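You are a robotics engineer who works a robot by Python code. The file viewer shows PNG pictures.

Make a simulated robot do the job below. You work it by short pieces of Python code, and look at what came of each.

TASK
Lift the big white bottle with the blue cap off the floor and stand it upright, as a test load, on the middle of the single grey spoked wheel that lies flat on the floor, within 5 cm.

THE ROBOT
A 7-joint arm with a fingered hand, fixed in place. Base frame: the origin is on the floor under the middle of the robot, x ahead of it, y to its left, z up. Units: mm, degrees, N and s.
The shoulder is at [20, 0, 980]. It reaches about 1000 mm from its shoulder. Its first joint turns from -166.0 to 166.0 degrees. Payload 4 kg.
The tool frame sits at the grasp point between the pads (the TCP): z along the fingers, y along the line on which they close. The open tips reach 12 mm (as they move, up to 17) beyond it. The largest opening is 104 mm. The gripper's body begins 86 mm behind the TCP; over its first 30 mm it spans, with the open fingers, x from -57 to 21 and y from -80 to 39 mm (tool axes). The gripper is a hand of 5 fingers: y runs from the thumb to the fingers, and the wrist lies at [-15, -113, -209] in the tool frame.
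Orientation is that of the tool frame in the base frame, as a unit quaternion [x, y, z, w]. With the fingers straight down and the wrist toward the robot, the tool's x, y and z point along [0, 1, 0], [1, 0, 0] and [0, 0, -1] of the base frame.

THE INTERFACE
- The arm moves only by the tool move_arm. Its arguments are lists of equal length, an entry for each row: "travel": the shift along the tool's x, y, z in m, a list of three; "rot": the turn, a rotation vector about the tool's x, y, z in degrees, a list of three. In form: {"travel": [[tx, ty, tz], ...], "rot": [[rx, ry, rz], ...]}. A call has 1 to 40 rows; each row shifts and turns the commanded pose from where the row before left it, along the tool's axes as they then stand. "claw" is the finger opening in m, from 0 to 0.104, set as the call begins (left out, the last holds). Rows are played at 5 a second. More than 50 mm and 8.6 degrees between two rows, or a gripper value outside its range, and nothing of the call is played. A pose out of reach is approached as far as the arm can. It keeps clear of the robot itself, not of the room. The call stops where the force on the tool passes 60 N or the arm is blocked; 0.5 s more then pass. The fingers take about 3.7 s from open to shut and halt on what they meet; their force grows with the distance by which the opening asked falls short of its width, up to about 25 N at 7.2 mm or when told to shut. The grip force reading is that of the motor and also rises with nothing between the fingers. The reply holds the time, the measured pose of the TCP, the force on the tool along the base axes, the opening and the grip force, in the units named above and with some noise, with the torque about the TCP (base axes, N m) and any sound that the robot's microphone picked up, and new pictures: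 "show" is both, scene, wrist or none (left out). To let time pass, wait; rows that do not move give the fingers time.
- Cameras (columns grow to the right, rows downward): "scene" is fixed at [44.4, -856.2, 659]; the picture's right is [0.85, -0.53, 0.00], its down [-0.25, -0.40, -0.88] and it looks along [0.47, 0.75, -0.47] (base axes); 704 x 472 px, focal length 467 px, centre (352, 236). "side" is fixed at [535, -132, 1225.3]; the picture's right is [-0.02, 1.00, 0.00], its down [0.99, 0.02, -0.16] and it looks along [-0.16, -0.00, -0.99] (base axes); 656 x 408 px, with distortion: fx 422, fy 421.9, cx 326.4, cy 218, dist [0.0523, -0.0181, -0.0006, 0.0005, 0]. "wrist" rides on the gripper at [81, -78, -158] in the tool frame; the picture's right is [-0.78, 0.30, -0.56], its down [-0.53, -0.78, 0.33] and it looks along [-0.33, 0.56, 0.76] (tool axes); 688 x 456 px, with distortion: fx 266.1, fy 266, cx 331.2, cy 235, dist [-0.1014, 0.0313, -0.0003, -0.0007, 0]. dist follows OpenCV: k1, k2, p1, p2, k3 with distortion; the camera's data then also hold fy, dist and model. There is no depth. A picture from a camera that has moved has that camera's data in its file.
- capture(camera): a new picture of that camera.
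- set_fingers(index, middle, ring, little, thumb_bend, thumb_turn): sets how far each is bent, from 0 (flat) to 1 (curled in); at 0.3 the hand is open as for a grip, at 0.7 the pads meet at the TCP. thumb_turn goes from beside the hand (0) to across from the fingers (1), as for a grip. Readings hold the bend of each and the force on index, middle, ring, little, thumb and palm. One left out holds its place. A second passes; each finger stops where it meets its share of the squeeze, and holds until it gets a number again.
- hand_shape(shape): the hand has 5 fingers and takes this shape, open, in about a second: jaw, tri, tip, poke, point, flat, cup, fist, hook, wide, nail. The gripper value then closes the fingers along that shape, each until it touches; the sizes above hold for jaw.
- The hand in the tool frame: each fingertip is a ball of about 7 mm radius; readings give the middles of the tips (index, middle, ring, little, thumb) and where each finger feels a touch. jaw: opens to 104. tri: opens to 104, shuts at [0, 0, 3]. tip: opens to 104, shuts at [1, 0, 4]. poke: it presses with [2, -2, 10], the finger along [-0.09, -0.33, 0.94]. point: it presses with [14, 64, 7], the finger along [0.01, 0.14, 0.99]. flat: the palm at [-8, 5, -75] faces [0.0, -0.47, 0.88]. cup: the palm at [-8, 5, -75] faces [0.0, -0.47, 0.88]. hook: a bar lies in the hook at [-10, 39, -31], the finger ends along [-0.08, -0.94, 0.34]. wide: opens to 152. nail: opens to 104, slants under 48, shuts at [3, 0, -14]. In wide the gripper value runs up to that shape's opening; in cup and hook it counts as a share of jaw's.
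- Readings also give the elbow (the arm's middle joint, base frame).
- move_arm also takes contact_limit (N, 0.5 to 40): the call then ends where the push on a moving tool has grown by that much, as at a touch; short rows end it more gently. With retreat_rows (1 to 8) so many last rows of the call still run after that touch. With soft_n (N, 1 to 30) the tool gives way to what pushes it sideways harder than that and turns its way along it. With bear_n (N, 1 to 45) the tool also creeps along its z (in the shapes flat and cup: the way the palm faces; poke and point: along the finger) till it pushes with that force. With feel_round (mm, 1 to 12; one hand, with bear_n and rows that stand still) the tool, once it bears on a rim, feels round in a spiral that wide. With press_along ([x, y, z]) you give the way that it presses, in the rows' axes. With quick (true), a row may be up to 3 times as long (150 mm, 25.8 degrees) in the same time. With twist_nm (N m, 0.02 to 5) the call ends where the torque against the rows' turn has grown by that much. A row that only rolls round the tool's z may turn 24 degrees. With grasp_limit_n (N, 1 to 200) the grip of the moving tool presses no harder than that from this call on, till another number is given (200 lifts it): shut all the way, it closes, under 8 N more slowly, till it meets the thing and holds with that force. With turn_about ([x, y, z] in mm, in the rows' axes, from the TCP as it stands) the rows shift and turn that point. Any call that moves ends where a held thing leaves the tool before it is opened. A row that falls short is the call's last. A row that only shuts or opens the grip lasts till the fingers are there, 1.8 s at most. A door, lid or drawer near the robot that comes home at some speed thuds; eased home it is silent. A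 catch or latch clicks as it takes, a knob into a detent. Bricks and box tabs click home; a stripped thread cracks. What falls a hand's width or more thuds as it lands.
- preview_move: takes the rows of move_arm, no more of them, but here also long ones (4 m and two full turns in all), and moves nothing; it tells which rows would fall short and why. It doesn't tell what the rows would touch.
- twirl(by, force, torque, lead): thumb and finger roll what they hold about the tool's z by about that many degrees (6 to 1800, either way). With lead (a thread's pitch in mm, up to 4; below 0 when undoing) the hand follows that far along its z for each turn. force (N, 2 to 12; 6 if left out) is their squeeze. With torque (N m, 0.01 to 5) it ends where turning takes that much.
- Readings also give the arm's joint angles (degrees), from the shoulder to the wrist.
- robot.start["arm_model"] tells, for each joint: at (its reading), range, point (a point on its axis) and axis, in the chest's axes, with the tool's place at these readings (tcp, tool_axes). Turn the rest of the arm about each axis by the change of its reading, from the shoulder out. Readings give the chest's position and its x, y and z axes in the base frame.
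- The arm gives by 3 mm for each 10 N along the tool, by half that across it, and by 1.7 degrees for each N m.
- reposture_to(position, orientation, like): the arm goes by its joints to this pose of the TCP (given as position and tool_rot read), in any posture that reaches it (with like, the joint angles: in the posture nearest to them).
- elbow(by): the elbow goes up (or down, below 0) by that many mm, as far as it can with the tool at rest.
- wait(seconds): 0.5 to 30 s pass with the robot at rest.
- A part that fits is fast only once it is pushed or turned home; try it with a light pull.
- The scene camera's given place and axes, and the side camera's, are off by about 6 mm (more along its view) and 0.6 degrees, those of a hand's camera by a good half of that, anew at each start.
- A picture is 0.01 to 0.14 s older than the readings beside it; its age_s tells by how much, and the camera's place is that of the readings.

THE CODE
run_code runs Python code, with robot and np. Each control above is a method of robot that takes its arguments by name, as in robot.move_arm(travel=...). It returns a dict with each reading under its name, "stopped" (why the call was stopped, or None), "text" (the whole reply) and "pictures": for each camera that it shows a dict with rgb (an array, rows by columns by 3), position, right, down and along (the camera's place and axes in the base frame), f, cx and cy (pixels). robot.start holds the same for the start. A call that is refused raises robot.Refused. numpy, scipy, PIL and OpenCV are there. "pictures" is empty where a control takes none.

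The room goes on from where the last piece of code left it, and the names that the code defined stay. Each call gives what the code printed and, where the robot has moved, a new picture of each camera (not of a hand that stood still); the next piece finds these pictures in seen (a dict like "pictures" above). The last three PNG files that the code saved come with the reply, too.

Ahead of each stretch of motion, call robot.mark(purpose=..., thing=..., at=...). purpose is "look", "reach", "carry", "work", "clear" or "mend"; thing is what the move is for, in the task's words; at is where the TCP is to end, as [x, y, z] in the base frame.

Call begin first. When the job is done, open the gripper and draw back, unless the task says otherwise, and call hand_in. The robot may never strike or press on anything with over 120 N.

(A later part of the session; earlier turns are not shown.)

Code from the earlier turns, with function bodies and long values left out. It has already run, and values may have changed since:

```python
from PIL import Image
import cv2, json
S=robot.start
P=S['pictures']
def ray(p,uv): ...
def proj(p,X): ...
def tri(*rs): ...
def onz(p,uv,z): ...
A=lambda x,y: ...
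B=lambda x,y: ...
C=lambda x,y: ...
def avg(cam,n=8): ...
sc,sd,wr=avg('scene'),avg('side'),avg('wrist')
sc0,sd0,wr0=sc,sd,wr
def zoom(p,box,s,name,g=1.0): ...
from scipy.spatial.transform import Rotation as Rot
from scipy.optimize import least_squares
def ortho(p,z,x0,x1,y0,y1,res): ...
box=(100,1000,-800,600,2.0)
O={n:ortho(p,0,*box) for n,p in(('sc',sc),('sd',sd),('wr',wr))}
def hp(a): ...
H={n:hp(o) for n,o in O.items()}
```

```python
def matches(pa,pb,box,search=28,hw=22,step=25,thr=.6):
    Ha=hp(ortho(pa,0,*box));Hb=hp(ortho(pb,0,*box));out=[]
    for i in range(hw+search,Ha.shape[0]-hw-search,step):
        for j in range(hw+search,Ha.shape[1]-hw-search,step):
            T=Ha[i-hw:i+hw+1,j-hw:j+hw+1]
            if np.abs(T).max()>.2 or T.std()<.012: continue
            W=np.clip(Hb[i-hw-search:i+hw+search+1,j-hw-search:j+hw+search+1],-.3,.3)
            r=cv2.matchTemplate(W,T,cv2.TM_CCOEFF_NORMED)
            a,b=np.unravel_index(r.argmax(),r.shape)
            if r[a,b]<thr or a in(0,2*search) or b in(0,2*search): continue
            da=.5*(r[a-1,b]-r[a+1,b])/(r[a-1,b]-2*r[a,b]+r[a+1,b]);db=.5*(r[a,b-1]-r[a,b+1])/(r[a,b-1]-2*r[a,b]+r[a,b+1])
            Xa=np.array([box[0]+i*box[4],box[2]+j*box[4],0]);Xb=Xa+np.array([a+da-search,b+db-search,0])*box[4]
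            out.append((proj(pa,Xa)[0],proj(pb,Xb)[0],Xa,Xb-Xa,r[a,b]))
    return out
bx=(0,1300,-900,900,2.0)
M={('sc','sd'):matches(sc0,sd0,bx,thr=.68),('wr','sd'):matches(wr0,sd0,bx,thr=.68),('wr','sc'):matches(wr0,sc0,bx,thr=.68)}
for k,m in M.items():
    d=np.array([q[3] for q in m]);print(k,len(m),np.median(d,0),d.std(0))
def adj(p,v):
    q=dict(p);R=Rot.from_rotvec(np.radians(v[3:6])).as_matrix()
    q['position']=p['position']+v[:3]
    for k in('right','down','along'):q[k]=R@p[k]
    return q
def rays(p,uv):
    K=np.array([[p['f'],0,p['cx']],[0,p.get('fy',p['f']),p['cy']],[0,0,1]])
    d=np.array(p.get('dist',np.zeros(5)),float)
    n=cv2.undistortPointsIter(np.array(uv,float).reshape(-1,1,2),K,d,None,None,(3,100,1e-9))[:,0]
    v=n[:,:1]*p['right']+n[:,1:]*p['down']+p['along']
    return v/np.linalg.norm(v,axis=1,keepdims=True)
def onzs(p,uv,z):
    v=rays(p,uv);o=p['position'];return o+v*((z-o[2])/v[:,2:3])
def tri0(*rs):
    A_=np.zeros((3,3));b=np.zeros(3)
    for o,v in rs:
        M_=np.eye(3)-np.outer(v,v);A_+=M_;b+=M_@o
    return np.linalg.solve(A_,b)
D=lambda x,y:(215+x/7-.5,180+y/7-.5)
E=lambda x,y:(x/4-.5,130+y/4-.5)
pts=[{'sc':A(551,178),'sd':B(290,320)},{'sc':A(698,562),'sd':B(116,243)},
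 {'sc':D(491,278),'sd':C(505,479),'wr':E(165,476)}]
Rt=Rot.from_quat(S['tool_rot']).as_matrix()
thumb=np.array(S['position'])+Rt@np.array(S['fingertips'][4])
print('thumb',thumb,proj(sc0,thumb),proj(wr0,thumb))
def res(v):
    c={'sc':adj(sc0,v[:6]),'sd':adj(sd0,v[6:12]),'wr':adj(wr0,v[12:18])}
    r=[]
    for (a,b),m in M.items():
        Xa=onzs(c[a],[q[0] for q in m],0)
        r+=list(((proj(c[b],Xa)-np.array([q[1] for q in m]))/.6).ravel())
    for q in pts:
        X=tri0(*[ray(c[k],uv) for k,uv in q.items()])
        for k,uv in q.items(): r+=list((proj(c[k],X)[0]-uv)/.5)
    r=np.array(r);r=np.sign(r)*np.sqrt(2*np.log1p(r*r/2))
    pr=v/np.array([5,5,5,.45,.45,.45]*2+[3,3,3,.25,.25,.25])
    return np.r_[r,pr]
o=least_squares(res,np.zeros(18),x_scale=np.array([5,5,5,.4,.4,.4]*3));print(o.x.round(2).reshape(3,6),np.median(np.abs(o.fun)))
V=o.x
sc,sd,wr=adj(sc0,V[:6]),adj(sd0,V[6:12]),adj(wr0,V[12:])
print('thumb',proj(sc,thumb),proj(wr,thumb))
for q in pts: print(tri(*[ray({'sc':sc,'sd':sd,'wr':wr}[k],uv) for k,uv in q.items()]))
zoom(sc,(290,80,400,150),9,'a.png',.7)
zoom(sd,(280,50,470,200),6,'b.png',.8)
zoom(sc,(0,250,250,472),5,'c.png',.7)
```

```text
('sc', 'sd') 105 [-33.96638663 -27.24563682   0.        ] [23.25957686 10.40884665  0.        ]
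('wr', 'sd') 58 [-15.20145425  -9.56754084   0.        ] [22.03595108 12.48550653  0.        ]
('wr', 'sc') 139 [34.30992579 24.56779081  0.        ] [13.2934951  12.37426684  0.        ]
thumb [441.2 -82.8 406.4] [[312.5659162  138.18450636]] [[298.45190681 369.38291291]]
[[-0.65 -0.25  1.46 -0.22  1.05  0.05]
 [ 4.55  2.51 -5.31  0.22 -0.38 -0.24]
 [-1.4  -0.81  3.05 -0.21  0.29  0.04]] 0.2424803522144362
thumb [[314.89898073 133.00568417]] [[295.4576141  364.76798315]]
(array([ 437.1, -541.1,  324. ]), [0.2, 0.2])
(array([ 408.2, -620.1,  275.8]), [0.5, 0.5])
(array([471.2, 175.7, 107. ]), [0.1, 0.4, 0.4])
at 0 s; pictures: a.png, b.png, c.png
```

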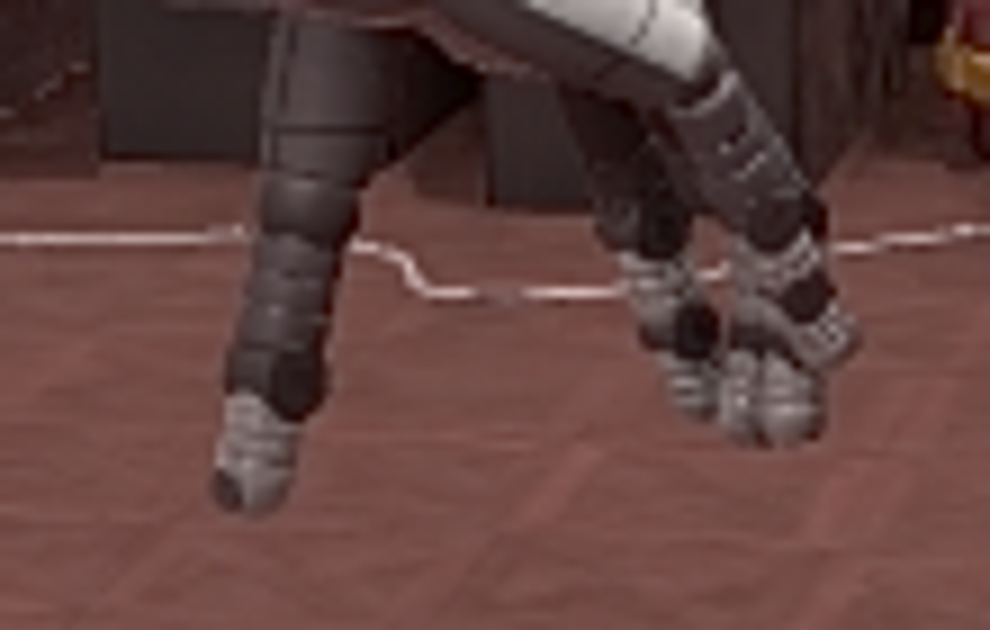

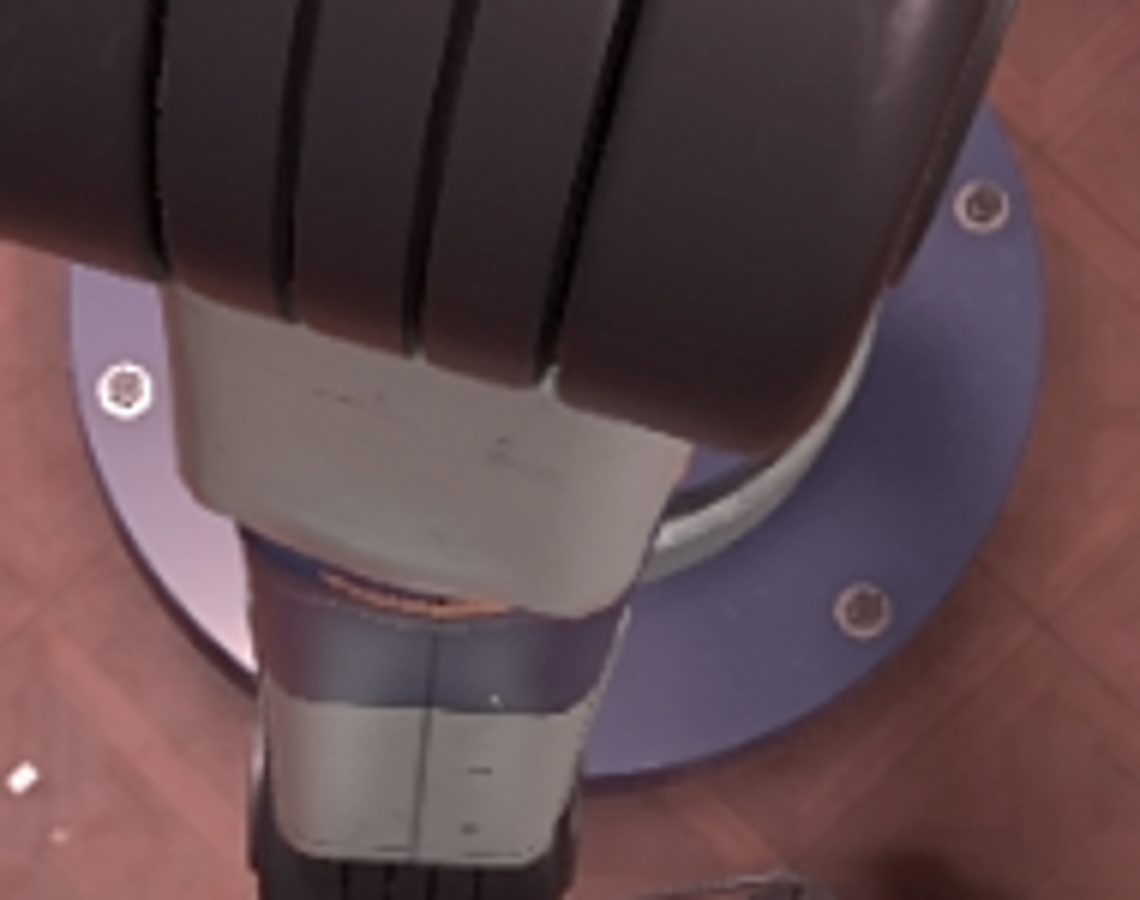

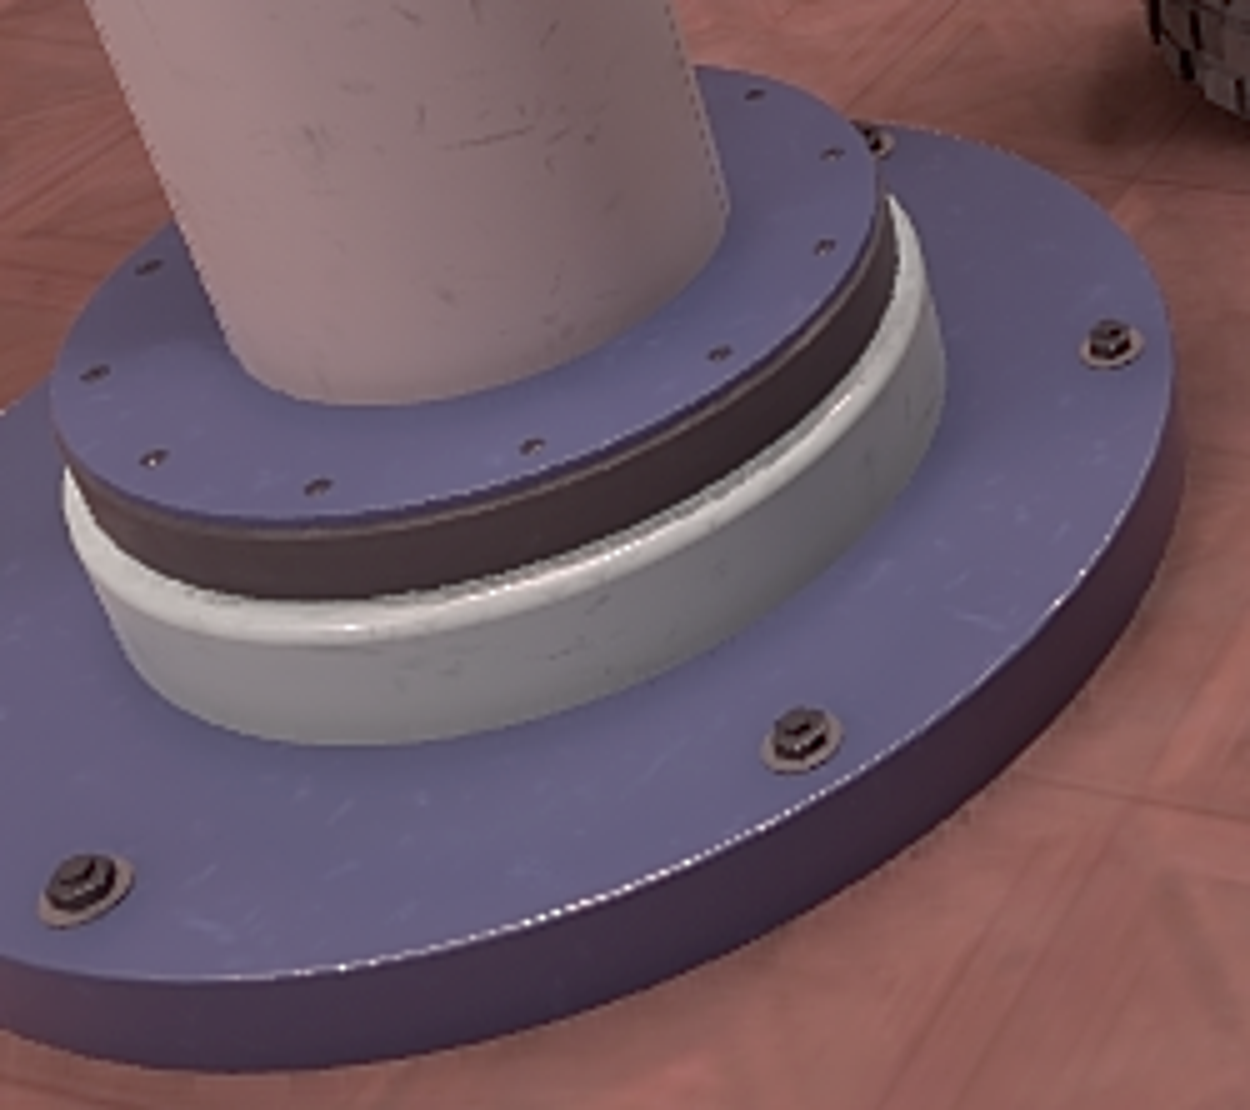

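```python
Z=lambda x0,y0,s:(lambda x,y:np.array([x0+x/s-.5,y0+y/s-.5]))
F=Z(280,50,6);G=Z(0,250,5);T9=Z(290,80,9)
bol=[('sd',0,F(125,390)),('sd',2,F(862,610)),('sd',3,F(981,206)),('sc',-1,G(86,890)),('sc',0,G(802,741)),('sc',1,G(1111,346))]
little=np.array(S['position'])+Rt@np.array(S['fingertips'][3])
def res2(v):
    r=list(res(v[:18]))
    c={'sc':adj(sc0,v[:6]),'sd':adj(sd0,v[6:12]),'wr':adj(wr0,v[12:18])}
    for k,i,uv in bol:
        a=np.radians(v[19]+60*i);r+=list((proj(c[k],[v[18]*np.cos(a),v[18]*np.sin(a),v[20]])[0]-uv)/.5)
    r+=list((proj(c['sc'],thumb)[0]-T9(254,478))/.8)
    return np.array(r)
o=least_squares(res2,np.r_[V,210,-78,40],x_scale=np.array([5,5,5,.4,.4,.4]*3+[5,1,5]));print(o.x[:18].round(2).reshape(3,6),o.x[18:],o.fun[-14:].round(1))
V=o.x[:18]
sc,sd,wr=adj(sc0,V[:6]),adj(sd0,V[6:12]),adj(wr0,V[12:])
print('thumb',proj(sc,thumb),proj(wr,thumb),(proj(sc,little)+.5-[290,80])*9)
for q in pts: print(tri(*[ray({'sc':sc,'sd':sd,'wr':wr}[k],uv) for k,uv in q.items()]))
print('shoulder near-left corner',tri(ray(sc,A(318,775)),ray(sd,B(415,128))))
print('shoulder far-left corner',tri(ray(sc,A(140,405)),ray(sd,B(800,272))))
print('shoulder far-left 2',tri(ray(sc,A(190,338)),ray(sd,B(835,358))))
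print('shoulder right',tri(ray(sc,A(820,678)),ray(sd,B(245,500))))
print('shoulder right2',tri(ray(sc,A(785,772)),ray(sd,B(212,410))))
print('bottom far-left',tri(ray(sc,A(116,800)),ray(sd,B(920,330))))
print('handle bend',tri(ray(sc,A(385,105)),ray(sd,B(615,430))))
# ring fit
ring=[(sd,[C(240,470),C(818,490),C(530,190),C(530,770)]),(sc,[D(197,250),D(767,205),D(520,105),D(450,350)]),(wr,[E(100,152),E(541,440),E(0,815),E(400,695),E(400,215)])]
def rr(v): return np.concatenate([np.linalg.norm(onzs(p,u,v[2])[:,:2]-v[:2],axis=1)-v[3] for p,u in ring])
o=least_squares(rr,[470,175,130,105]);print('ring',o.x.round(1),o.fun.round(1))
def ov(p,z,c,h,res_,name,g=.8):
    a=ortho(p,z,c[0]-h,c[0]+h,c[1]-h,c[1]+h,res_)
    a=(255*(a/255.)**g).astype(np.uint8);Image.fromarray(a).save(name);return a
ov(sd,188,(440,-520),150,.3,'a.png',1.2);ov(sc,188,(440,-520),150,.3,'b.png',1.2);ov(wr,188,(440,-520),150,.3,'c.png',1.0)
```

```text
[[-7.27 -2.15  3.34 -0.21  1.08  0.12]
 [ 0.58  3.24 -1.96  0.23 -0.26 -0.19]
 [-7.89  0.44  4.78 -0.24  0.35  0.09]] [214.3205481  -76.34642353  47.98912389] [ 0.4 -0.2  0.3 -0.1  0.2 -0.4 -0.2  0.3 -0.1 -0.  -0.4  0.3  0.6  0.6]
thumb [[318.22409658 133.08646248]] [[299.46405657 355.06320207]] [[825.78826672 344.06579861]]
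(array([ 431.1, -541.6,  324.8]), [0.3, 0.3])
(array([ 402.1, -620.9,  276.5]), [0.4, 0.4])
(array([464.2, 177.3, 107.2]), [0.2, 0.5, 0.4])
shoulder near-left corner (array([ 346.6, -566.6,  189.4]), [0.1, 0.1])
shoulder far-left corner (array([ 395.8, -429.9,  188.3]), [0.6, 0.6])
shoulder far-left 2 (array([ 426.5, -415.3,  190.8]), [0.9, 0.9])
shoulder right (array([ 478.3, -613.6,  189.6]), [0.0, 0.0])
shoulder right2 (array([ 447.1, -628.3,  187.8]), [0.2, 0.2])
bottom far-left (array([ 395.3, -429.8,   15. ]), [0.4, 0.4])
handle bend (array([ 460.3, -455.2,  288.3]), [0.3, 0.3])
ring [464.6 178.2 131.8 105.6] [-1.   0.3  0.5  0.7  0.6 -0.3 -0.5 -0.7 -1.6 -0.4 -0.6  1.4  1.7]
at 0 s; pictures: a.png, b.png, c.png
```

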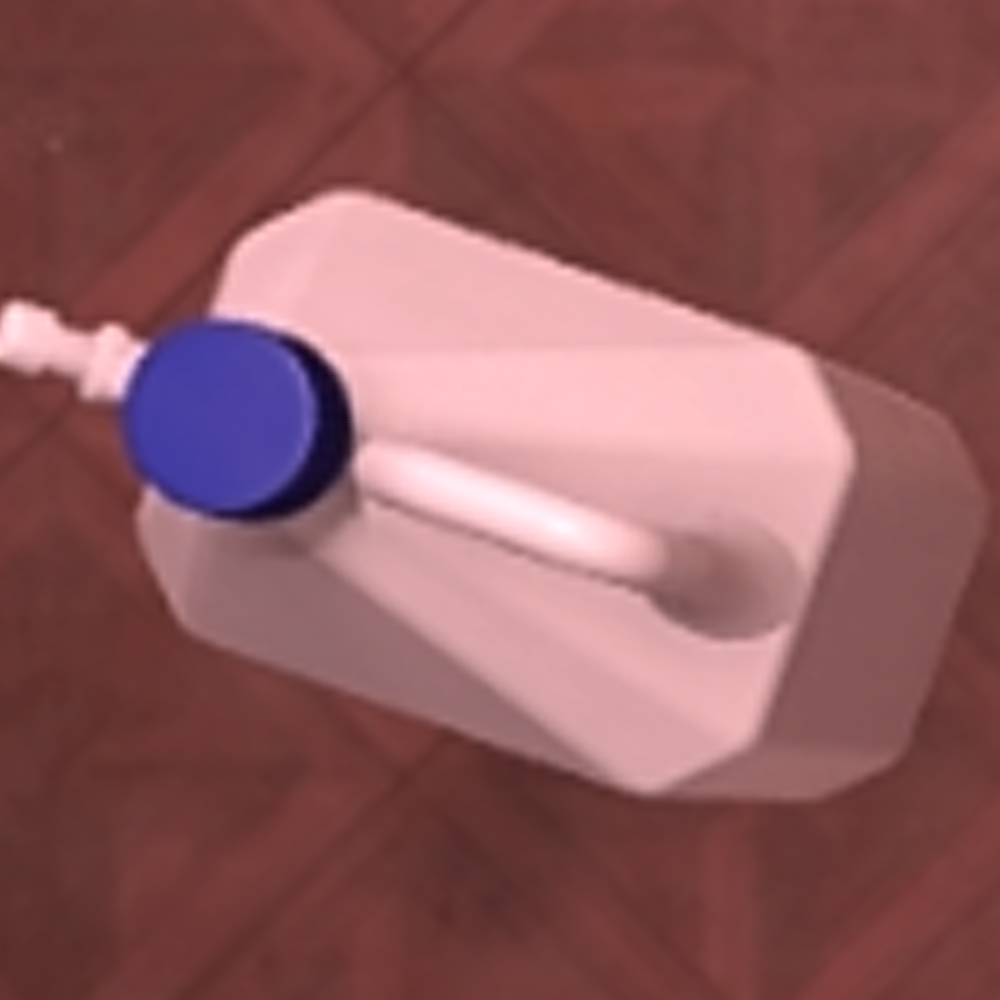

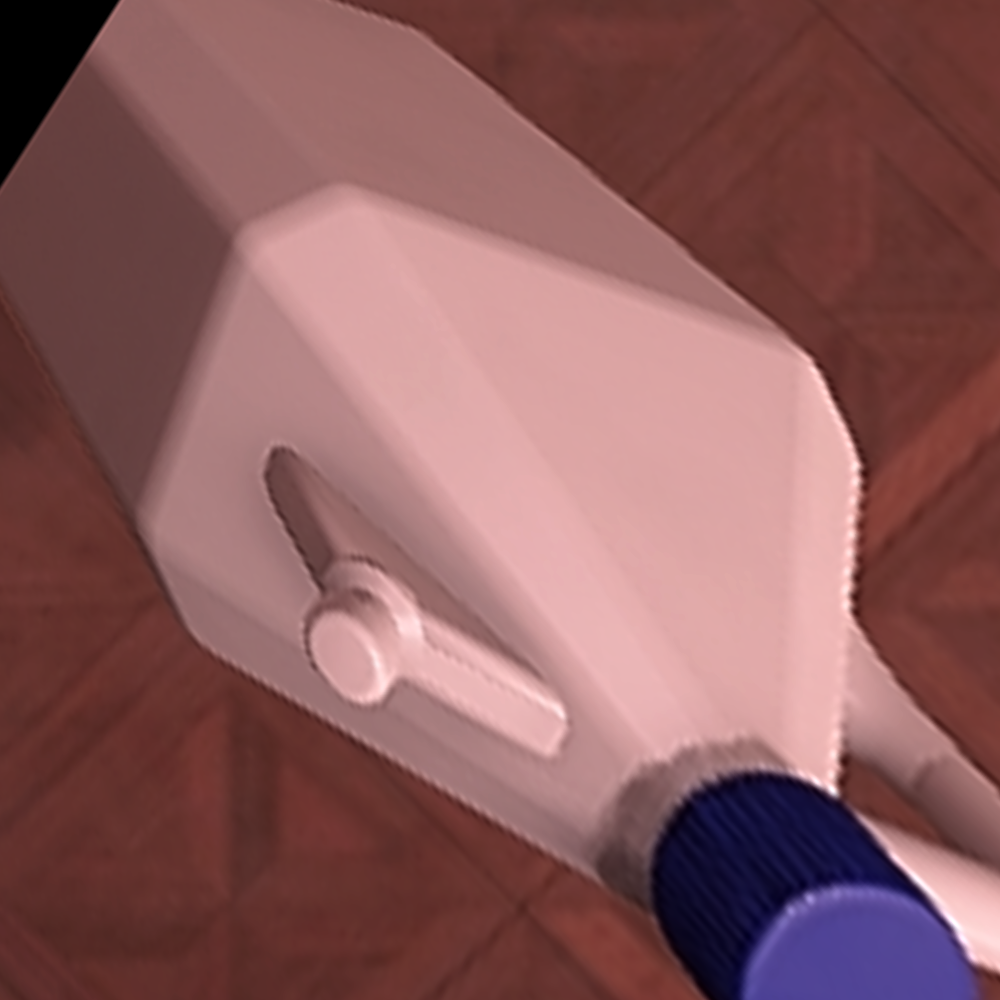

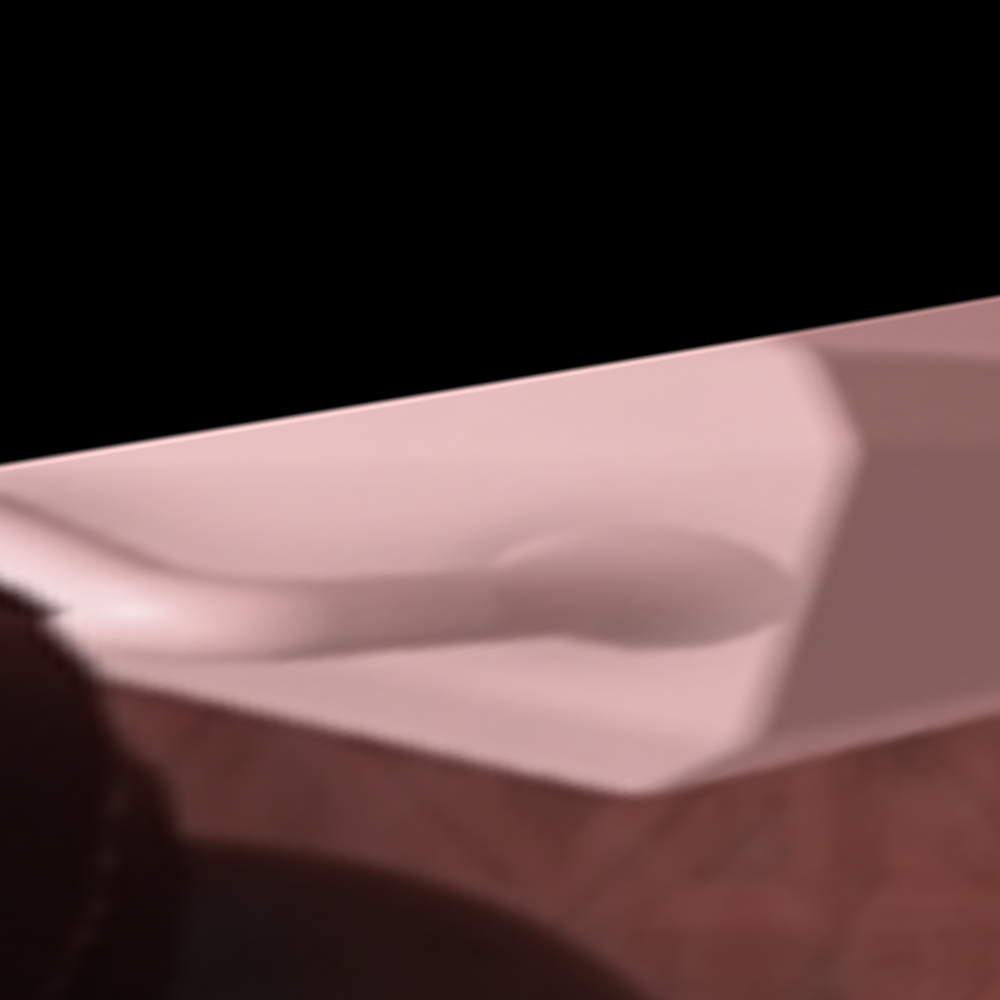

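```python
cor=np.array([(345,186),(805,352),(858,460),(752,745),(648,798),(188,632),(137,522),(237,238)],float)
cw=np.c_[290+cor[:,1]*.3,-670+cor[:,0]*.3];bc=cw.mean(0)
u=(cw[1]-cw[0])+(cw[4]-cw[5]);u/=np.linalg.norm(u);w=np.array([-u[1],u[0]])
print(bc,u,np.degrees(np.arctan2(u[1],u[0])));print(np.c_[(cw-bc)@u,(cw-bc)@w].round(1))
cap=np.array([431.1,-541.6]);print('cap',(cap-bc)@u,(cap-bc)@w)
Rb=np.array([[u[0],w[0],0],[u[1],w[1],0],[0,0,1]]);tb=np.r_[bc,0]
def circ(c,r,z,n=48):
    a=np.linspace(0,2*np.pi,n+1);return np.c_[c[0]+r*np.cos(a),c[1]+r*np.sin(a),np.full(n+1,z)]
def octa(z,ins=0):
    a,b,a2,b2=98.3-ins,71.4-ins,73.2-ins*.41,45.3-ins*.41
    return np.array([(a,b2,z),(a2,b,z),(-a2,b,z),(-a,b2,z),(-a,-b2,z),(-a2,-b,z),(a2,-b,z),(a,-b2,z),(a,b2,z)])
def draw(p,box,s,lines,name,g=.9):
    a=(255*(p['rgb']/255.)**g).astype(np.uint8)
    im=np.array(Image.fromarray(a).crop(box).resize(((box[2]-box[0])*s,(box[3]-box[1])*s),Image.BICUBIC))
    cols=[(0,255,0),(255,255,0),(0,255,255),(255,0,255)]
    for i,L in enumerate(lines):
        L=np.array(L,float)
        L=np.concatenate([np.linspace(L[k],L[k+1],5) for k in range(len(L)-1)])
        q=(proj(p,L)+.5-box[:2])*s
        cv2.polylines(im,[(q*16).astype(np.int32)],False,cols[i%4],1,cv2.LINE_AA,4)
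    Image.fromarray(im).save(name)
model=[circ((-21.5,0),26,324.8),circ((-21.5,0),26,300),octa(188),octa(15),octa(0)]
L=[m@Rb.T+tb for m in model]
draw(sc,(380,252,570,472),5,L,'a.png');draw(sd,(90,185,240,295),7,L,'b.png');draw(wr,(320,356,520,456),5,L,'c.png')
def onplane(p,uv,X0,n):
    o,v=ray(p,uv);return o+v*((X0-o)@n)/(v@n)
for q in [(440,190),(415,140),(385,105),(362,140),(360,205)]:
    print('handle',((onplane(sc,A(*q),tb,Rb[:,1])-tb)@Rb).round(1))
for q in [(585,405),(640,520),(698,562)]:
    print('spout',((onplane(sc,A(*q),tb,Rb[:,1])-tb)@Rb).round(1))
def toolR(az,lean=0):
    y=np.array([np.cos(np.radians(az)),np.sin(np.radians(az)),0]);z=np.array([0,0,-1.]);x=np.cross(y,z)
    return np.c_[x,y,z]@Rot.from_euler('y',lean,degrees=True).as_matrix()
def rows(p0,R0,poses):
    tr=[];ro=[]
    for p,R in poses:
        tr.append((R0.T@(np.array(p)-p0)/1000).tolist());ro.append(np.degrees(Rot.from_matrix(R0.T@R).as_rotvec()).tolist());p0,R0=np.array(p,float),R
    return dict(travel=tr,rot=ro)
az=np.degrees(np.arctan2(-u[1],-u[0]))
p0=np.array(S['position']);R0=Rt
for lean in(0,6,10,15):
    R=toolR(az,lean);g=np.r_[cap,314]
    print(lean,(g+R@[-15,-113,-209]).round(),np.linalg.norm(g+R@[-15,-113,-209]-[20,0,980]).round())
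    print(robot.preview_move(**rows(p0,R0,[(g+[0,0,70],R),(g,R)]))['text'])
```

```text
[ 437.4875 -521.125 ] [0.33944346 0.94062646] 70.15702962654196
[[-73.8  70.8]
 [ 72.9  70.8]
 [ 98.9  45.8]
 [ 98.  -45.5]
 [ 74.  -71. ]
 [-72.7 -71. ]
 [-98.3 -45.2]
 [-99.   45.2]]
cap -21.427521870047944 -0.9418533636494789
handle [ 32.4  -0.  284.1]
handle [ 50.3  -0.  288.9]
handle [ 71.    0.  287.4]
handle [ 83.3  -0.  267.1]
handle [ 80.    0.  245.6]
spout [-53.4   0.  278.9]
spout [-83.6   0.  269. ]
spout [-107.4    0.   278.1]
0 [ 455. -430.  523.] 764.0
would fall short: row 2 (row 2: joint 2 at its end (1 is at the shoulder); short by 19.0 mm and 0.0 degrees; no clear posture reaches the last pose from here)
fingertips at the last pose, as now bent (base frame): [[418.0, -597.0, 312.0], [401.0, -593.0, 311.0], [385.0, -587.0, 315.0], [372.0, -580.0, 334.0], [452.0, -485.0, 313.0]]
6 [ 435. -423.  520.] 750.0
every row is in reach
fingertips at the last pose, as now bent (base frame): [[418.0, -598.0, 312.0], [402.0, -593.0, 310.0], [385.0, -587.0, 312.0], [370.0, -579.0, 329.0], [452.0, -485.0, 313.0]]
10 [ 421. -418.  517.] 742.0
every row is in reach
fingertips at the last pose, as now bent (base frame): [[418.0, -598.0, 313.0], [402.0, -593.0, 309.0], [386.0, -587.0, 310.0], [369.0, -579.0, 326.0], [452.0, -485.0, 313.0]]
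15 [ 405. -412.  512.] 733.0
every row is in reach
fingertips at the last pose, as now bent (base frame): [[418.0, -598.0, 313.0], [403.0, -593.0, 308.0], [386.0, -587.0, 307.0], [369.0, -579.0, 322.0], [452.0, -486.0, 313.0]]
at 0 s; pictures: scene, wrist, side, a.png, b.png, c.png
```

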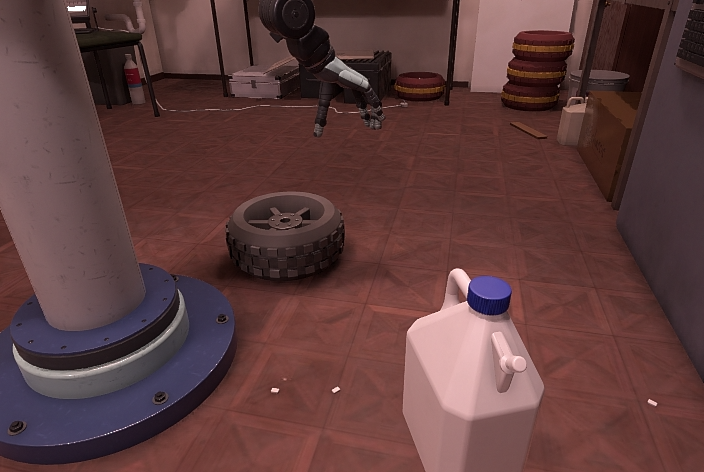

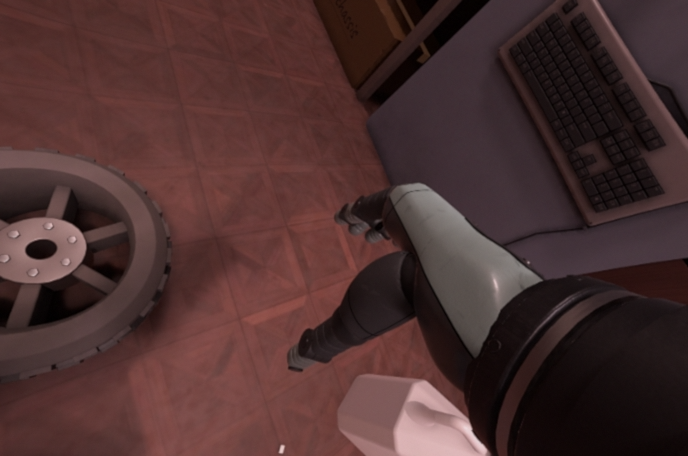

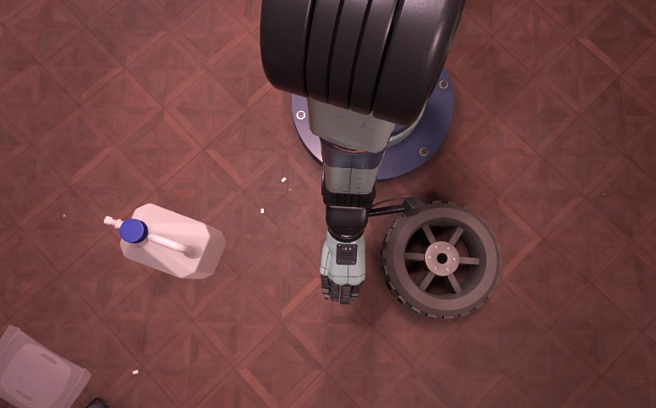

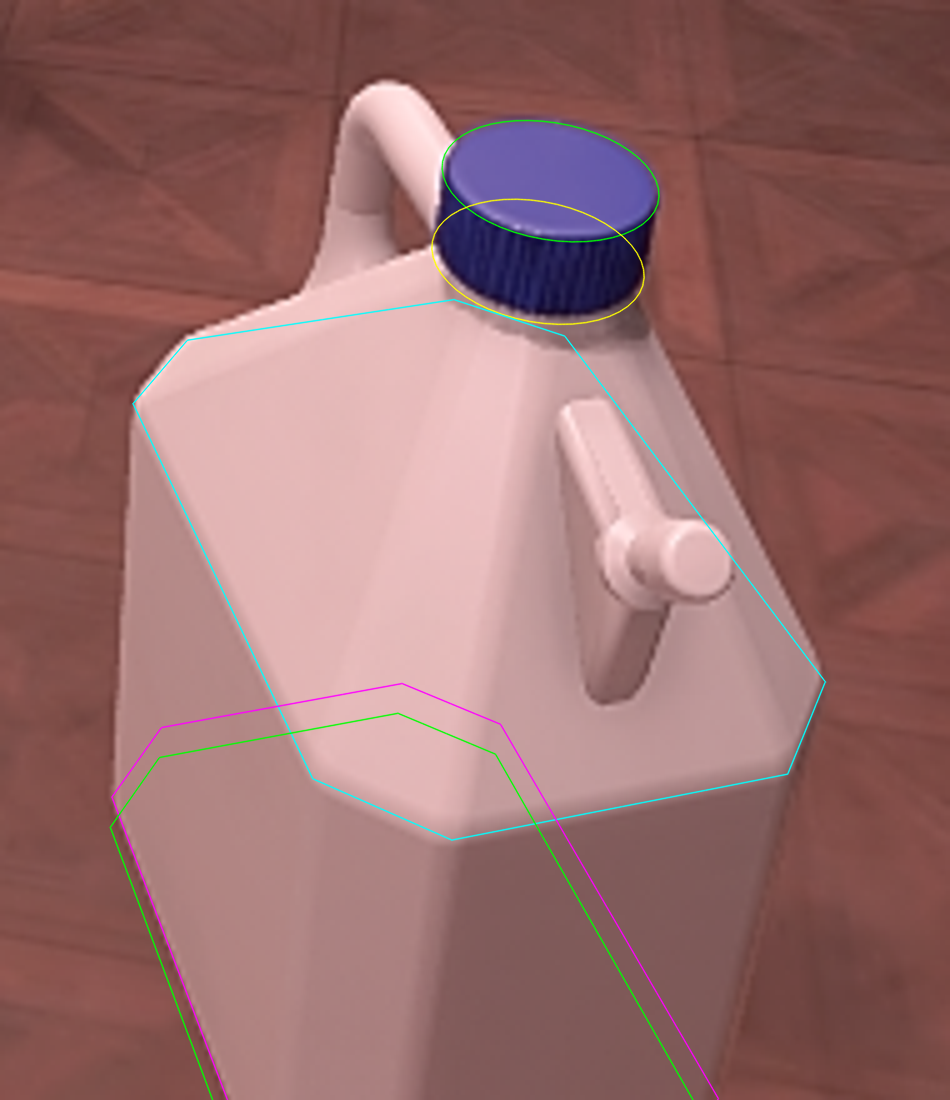

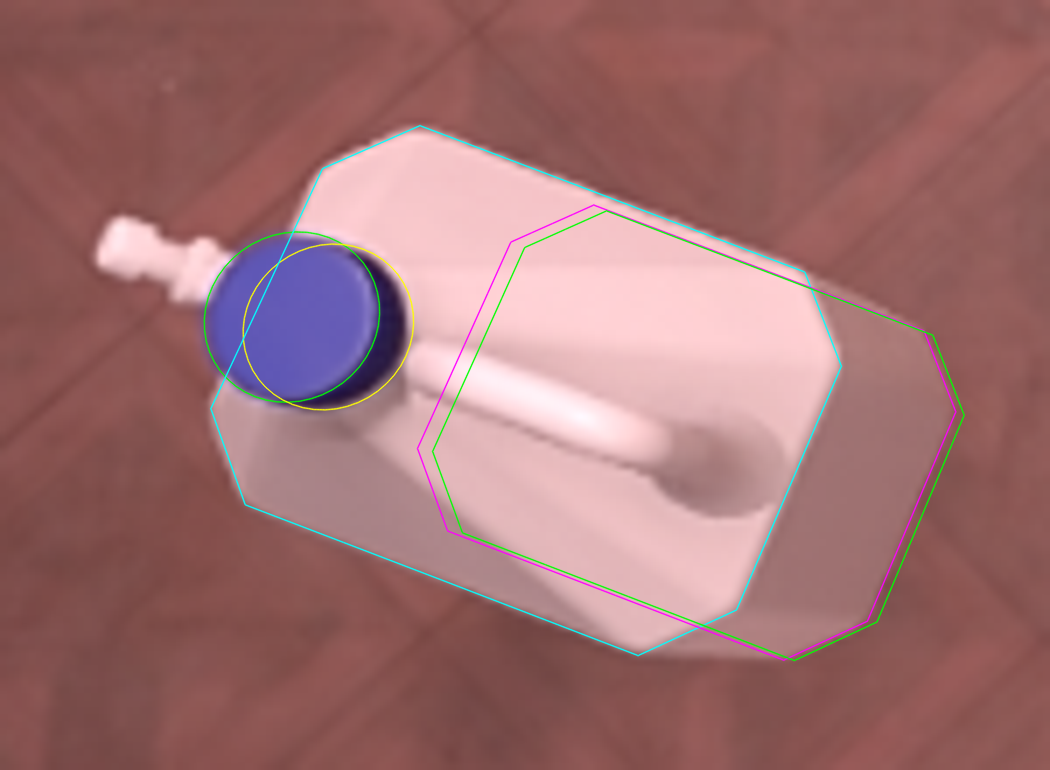

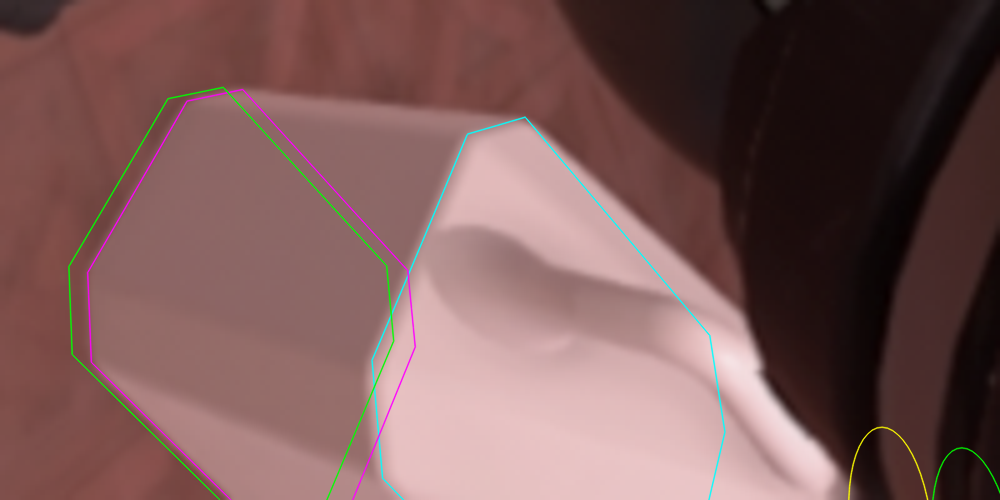

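```python
from scipy.spatial.transform import Slerp
from math import comb
cmd=[np.array(S['position'],float),toolR(0)]
def brief(r):
    for k in('stopped','time','position','tool_rot','wrist_force','moment','opening','finger_force','finger forces','fingertips','joint angles'):
        print(k,r.get(k))
def go(poses,**kw):
    r=robot.move_arm(**rows(cmd[0],cmd[1],poses),**kw)
    if r['stopped']:
        cmd[0]=np.array(r['position']);cmd[1]=Rot.from_quat(r['tool_rot']).as_matrix()
    else:
        cmd[0]=np.array(poses[-1][0],float);cmd[1]=poses[-1][1]
    return r
def bez(ctrl,R1,n,rspan=(0,1)):
    c=np.array([cmd[0]]+list(ctrl),float);m=len(c)-1
    sl=Slerp([0,1],Rot.from_matrix([cmd[1],R1]))
    t=np.linspace(0,1,400);pp=sum(comb(m,k)*((1-t)**(m-k)*t**k)[:,None]*c[k] for k in range(m+1))
    s=np.r_[0,np.cumsum(np.linalg.norm(np.diff(pp,axis=0),axis=1))];s=s/s[-1] if s[-1]>0 else t
    v=np.minimum(1,np.minimum(np.arange(n)+.5,n-np.arange(n)-.5)/max(1,.22*n));e=np.cumsum(v)/v.sum()
    return [(np.array([np.interp(x,s,pp[:,j]) for j in range(3)]),sl(np.clip((x-rspan[0])/(rspan[1]-rspan[0]),0,1)).as_matrix()) for x in e]
def chk(poses):
    q=rows(cmd[0],cmd[1],poses);print(len(poses),'max step',np.linalg.norm(q['travel'],axis=1).max()*1000,np.linalg.norm(q['rot'],axis=1).max())
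    t=robot.preview_move(**q)['text'];print(t);return t
Rg=toolR(az,8)
capc=np.r_[bc-21.4*u-0.5*w,312.5]
G0=capc-Rg@np.array([-1.5,0,9])
pre=G0+[0,0,42]
robot.mark(purpose='reach',thing='big white bottle with the blue cap',at=G0.round().tolist())
path=bez([(500,-330,415),pre+[0,10,55],pre],Rg,19,(0,.95))
t=chk(path)
if 'every row is in reach' in t:
    r=robot.hand_shape(shape='tri')
    r=go(path,claw=0.078);print(r['text'])
print(G0,pre)
```

```text
19 max step 32.32549264917942 7.811730673878593
every row is in reach
fingertips at the last pose, as now bent (base frame): [[418.0, -598.0, 362.0], [402.0, -593.0, 359.0], [385.0, -587.0, 360.0], [370.0, -579.0, 377.0], [452.0, -485.0, 362.0]]
time: 5.3
position: [431.9, -540.2, 364.1]
tool_rot: [0.983, -0.172, 0.067, 0.013]
wrist_force: [0.2, 1.3, -0.5]
moment: [-0.01, 0.04, 0.03]
opening: 80.8
finger_force: 0.1
shape: tri
bend: [0.4, 0.4, 0.95, 0.96, 0.38, 0.99]
finger forces: [0.0, 0.0, 0.0, 0.0, 0.1, 0.0]
fingertips: [[8.3, 46.4, 3.9], [-8.4, 46.0, 3.4], [-25.1, -6.3, -55.0], [-35.8, -7.9, -61.7], [-0.5, -47.4, 2.6]]
joint angles: [44.7, 105.3, -2.4, 39.5, 111.3, -30.5, -51.3]
elbow: [280.7, -256.0, 882.5]
joints allow a turn about the tool's z of: [30.0, -20.0]
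chest position: [0.6, -0.5, 979.8]
chest axes: [[1.0, 0.0, 0.0], [0.0, 1.0, 0.0], [0.0, 0.0, 1.0]]
[ 430.91274256 -541.5031654   321.62117227] [ 430.91274256 -541.5031654   363.62117227]
at 5 s; pictures: scene, wrist, side
```

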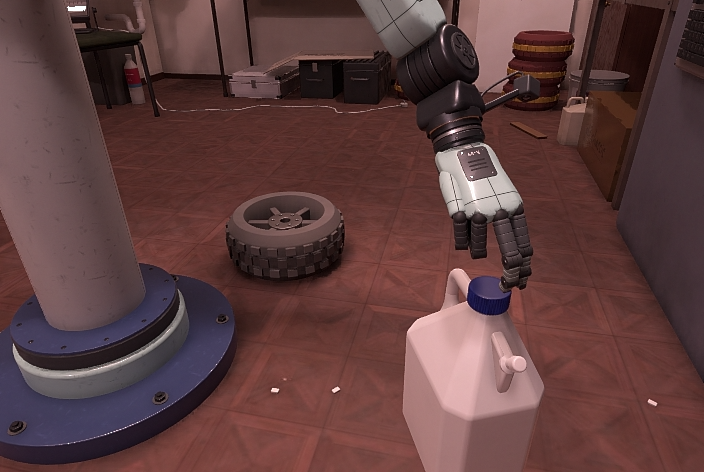

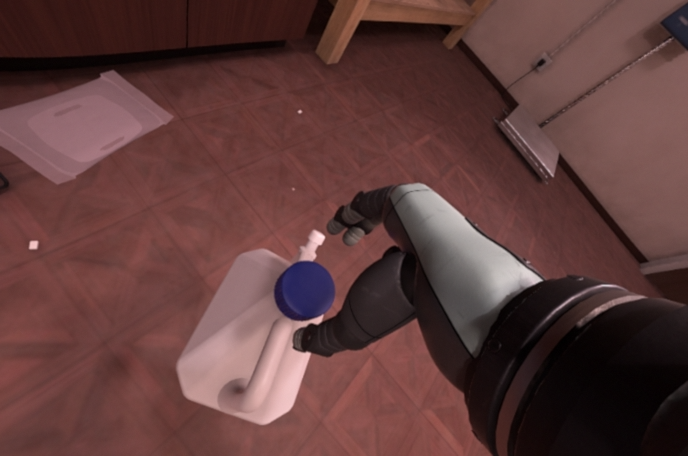

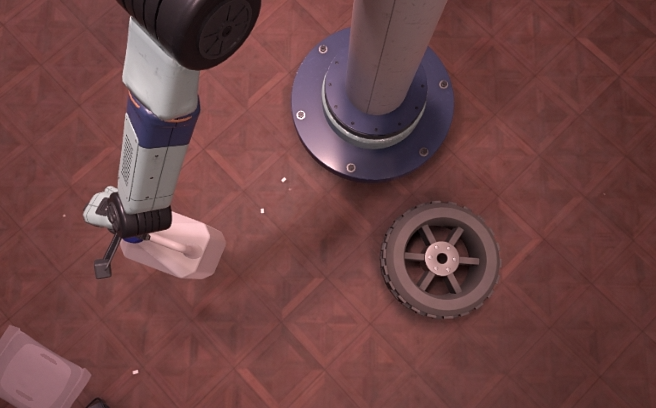

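```python
r1=r
sc1,sd1,wr1=avg('scene'),avg('side'),avg('wrist')
def tipsW(r):
    R=Rot.from_quat(r['tool_rot']).as_matrix();return np.array(r['position'])+np.array(r['fingertips'])@R.T
def ball(p,X,rad=7):
    a=np.linspace(0,2*np.pi,25);v=X-p['position'];v/=np.linalg.norm(v);e1=np.cross(v,p['down']);e1/=np.linalg.norm(e1);e2=np.cross(v,e1)
    return X+rad*(np.cos(a)[:,None]*e1+np.sin(a)[:,None]*e2)
def camR(p):
    return Rot.from_matrix(np.c_[p['right'],p['down'],p['along']]).as_matrix()
def adjw(p,v):
    Q=camR(p)@camR(wr0).T
    return adj(p,np.r_[Q@v[:3],Q@v[3:6]])
model=[circ((-21.4,-.5),25.5,324.8),circ((-21.4,-.5),25.5,303),octa(188),octa(15)]
L=[m@Rb.T+tb for m in model]
a=adj(sc1,V[:6]);draw(a,(430,220,560,340),8,L+[ball(a,X) for X in tipsW(r1)],'a.png',.7)
a=adjw(wr1,V[12:]);draw(a,(160,180,420,440),4,L+[ball(a,X) for X in tipsW(r1)],'b.png',.7)
a=wr1;draw(a,(160,180,420,440),4,L+[ball(a,X) for X in tipsW(r1)],'c.png',.7)
```

```text
at 5 s; pictures: a.png, b.png, c.png
```

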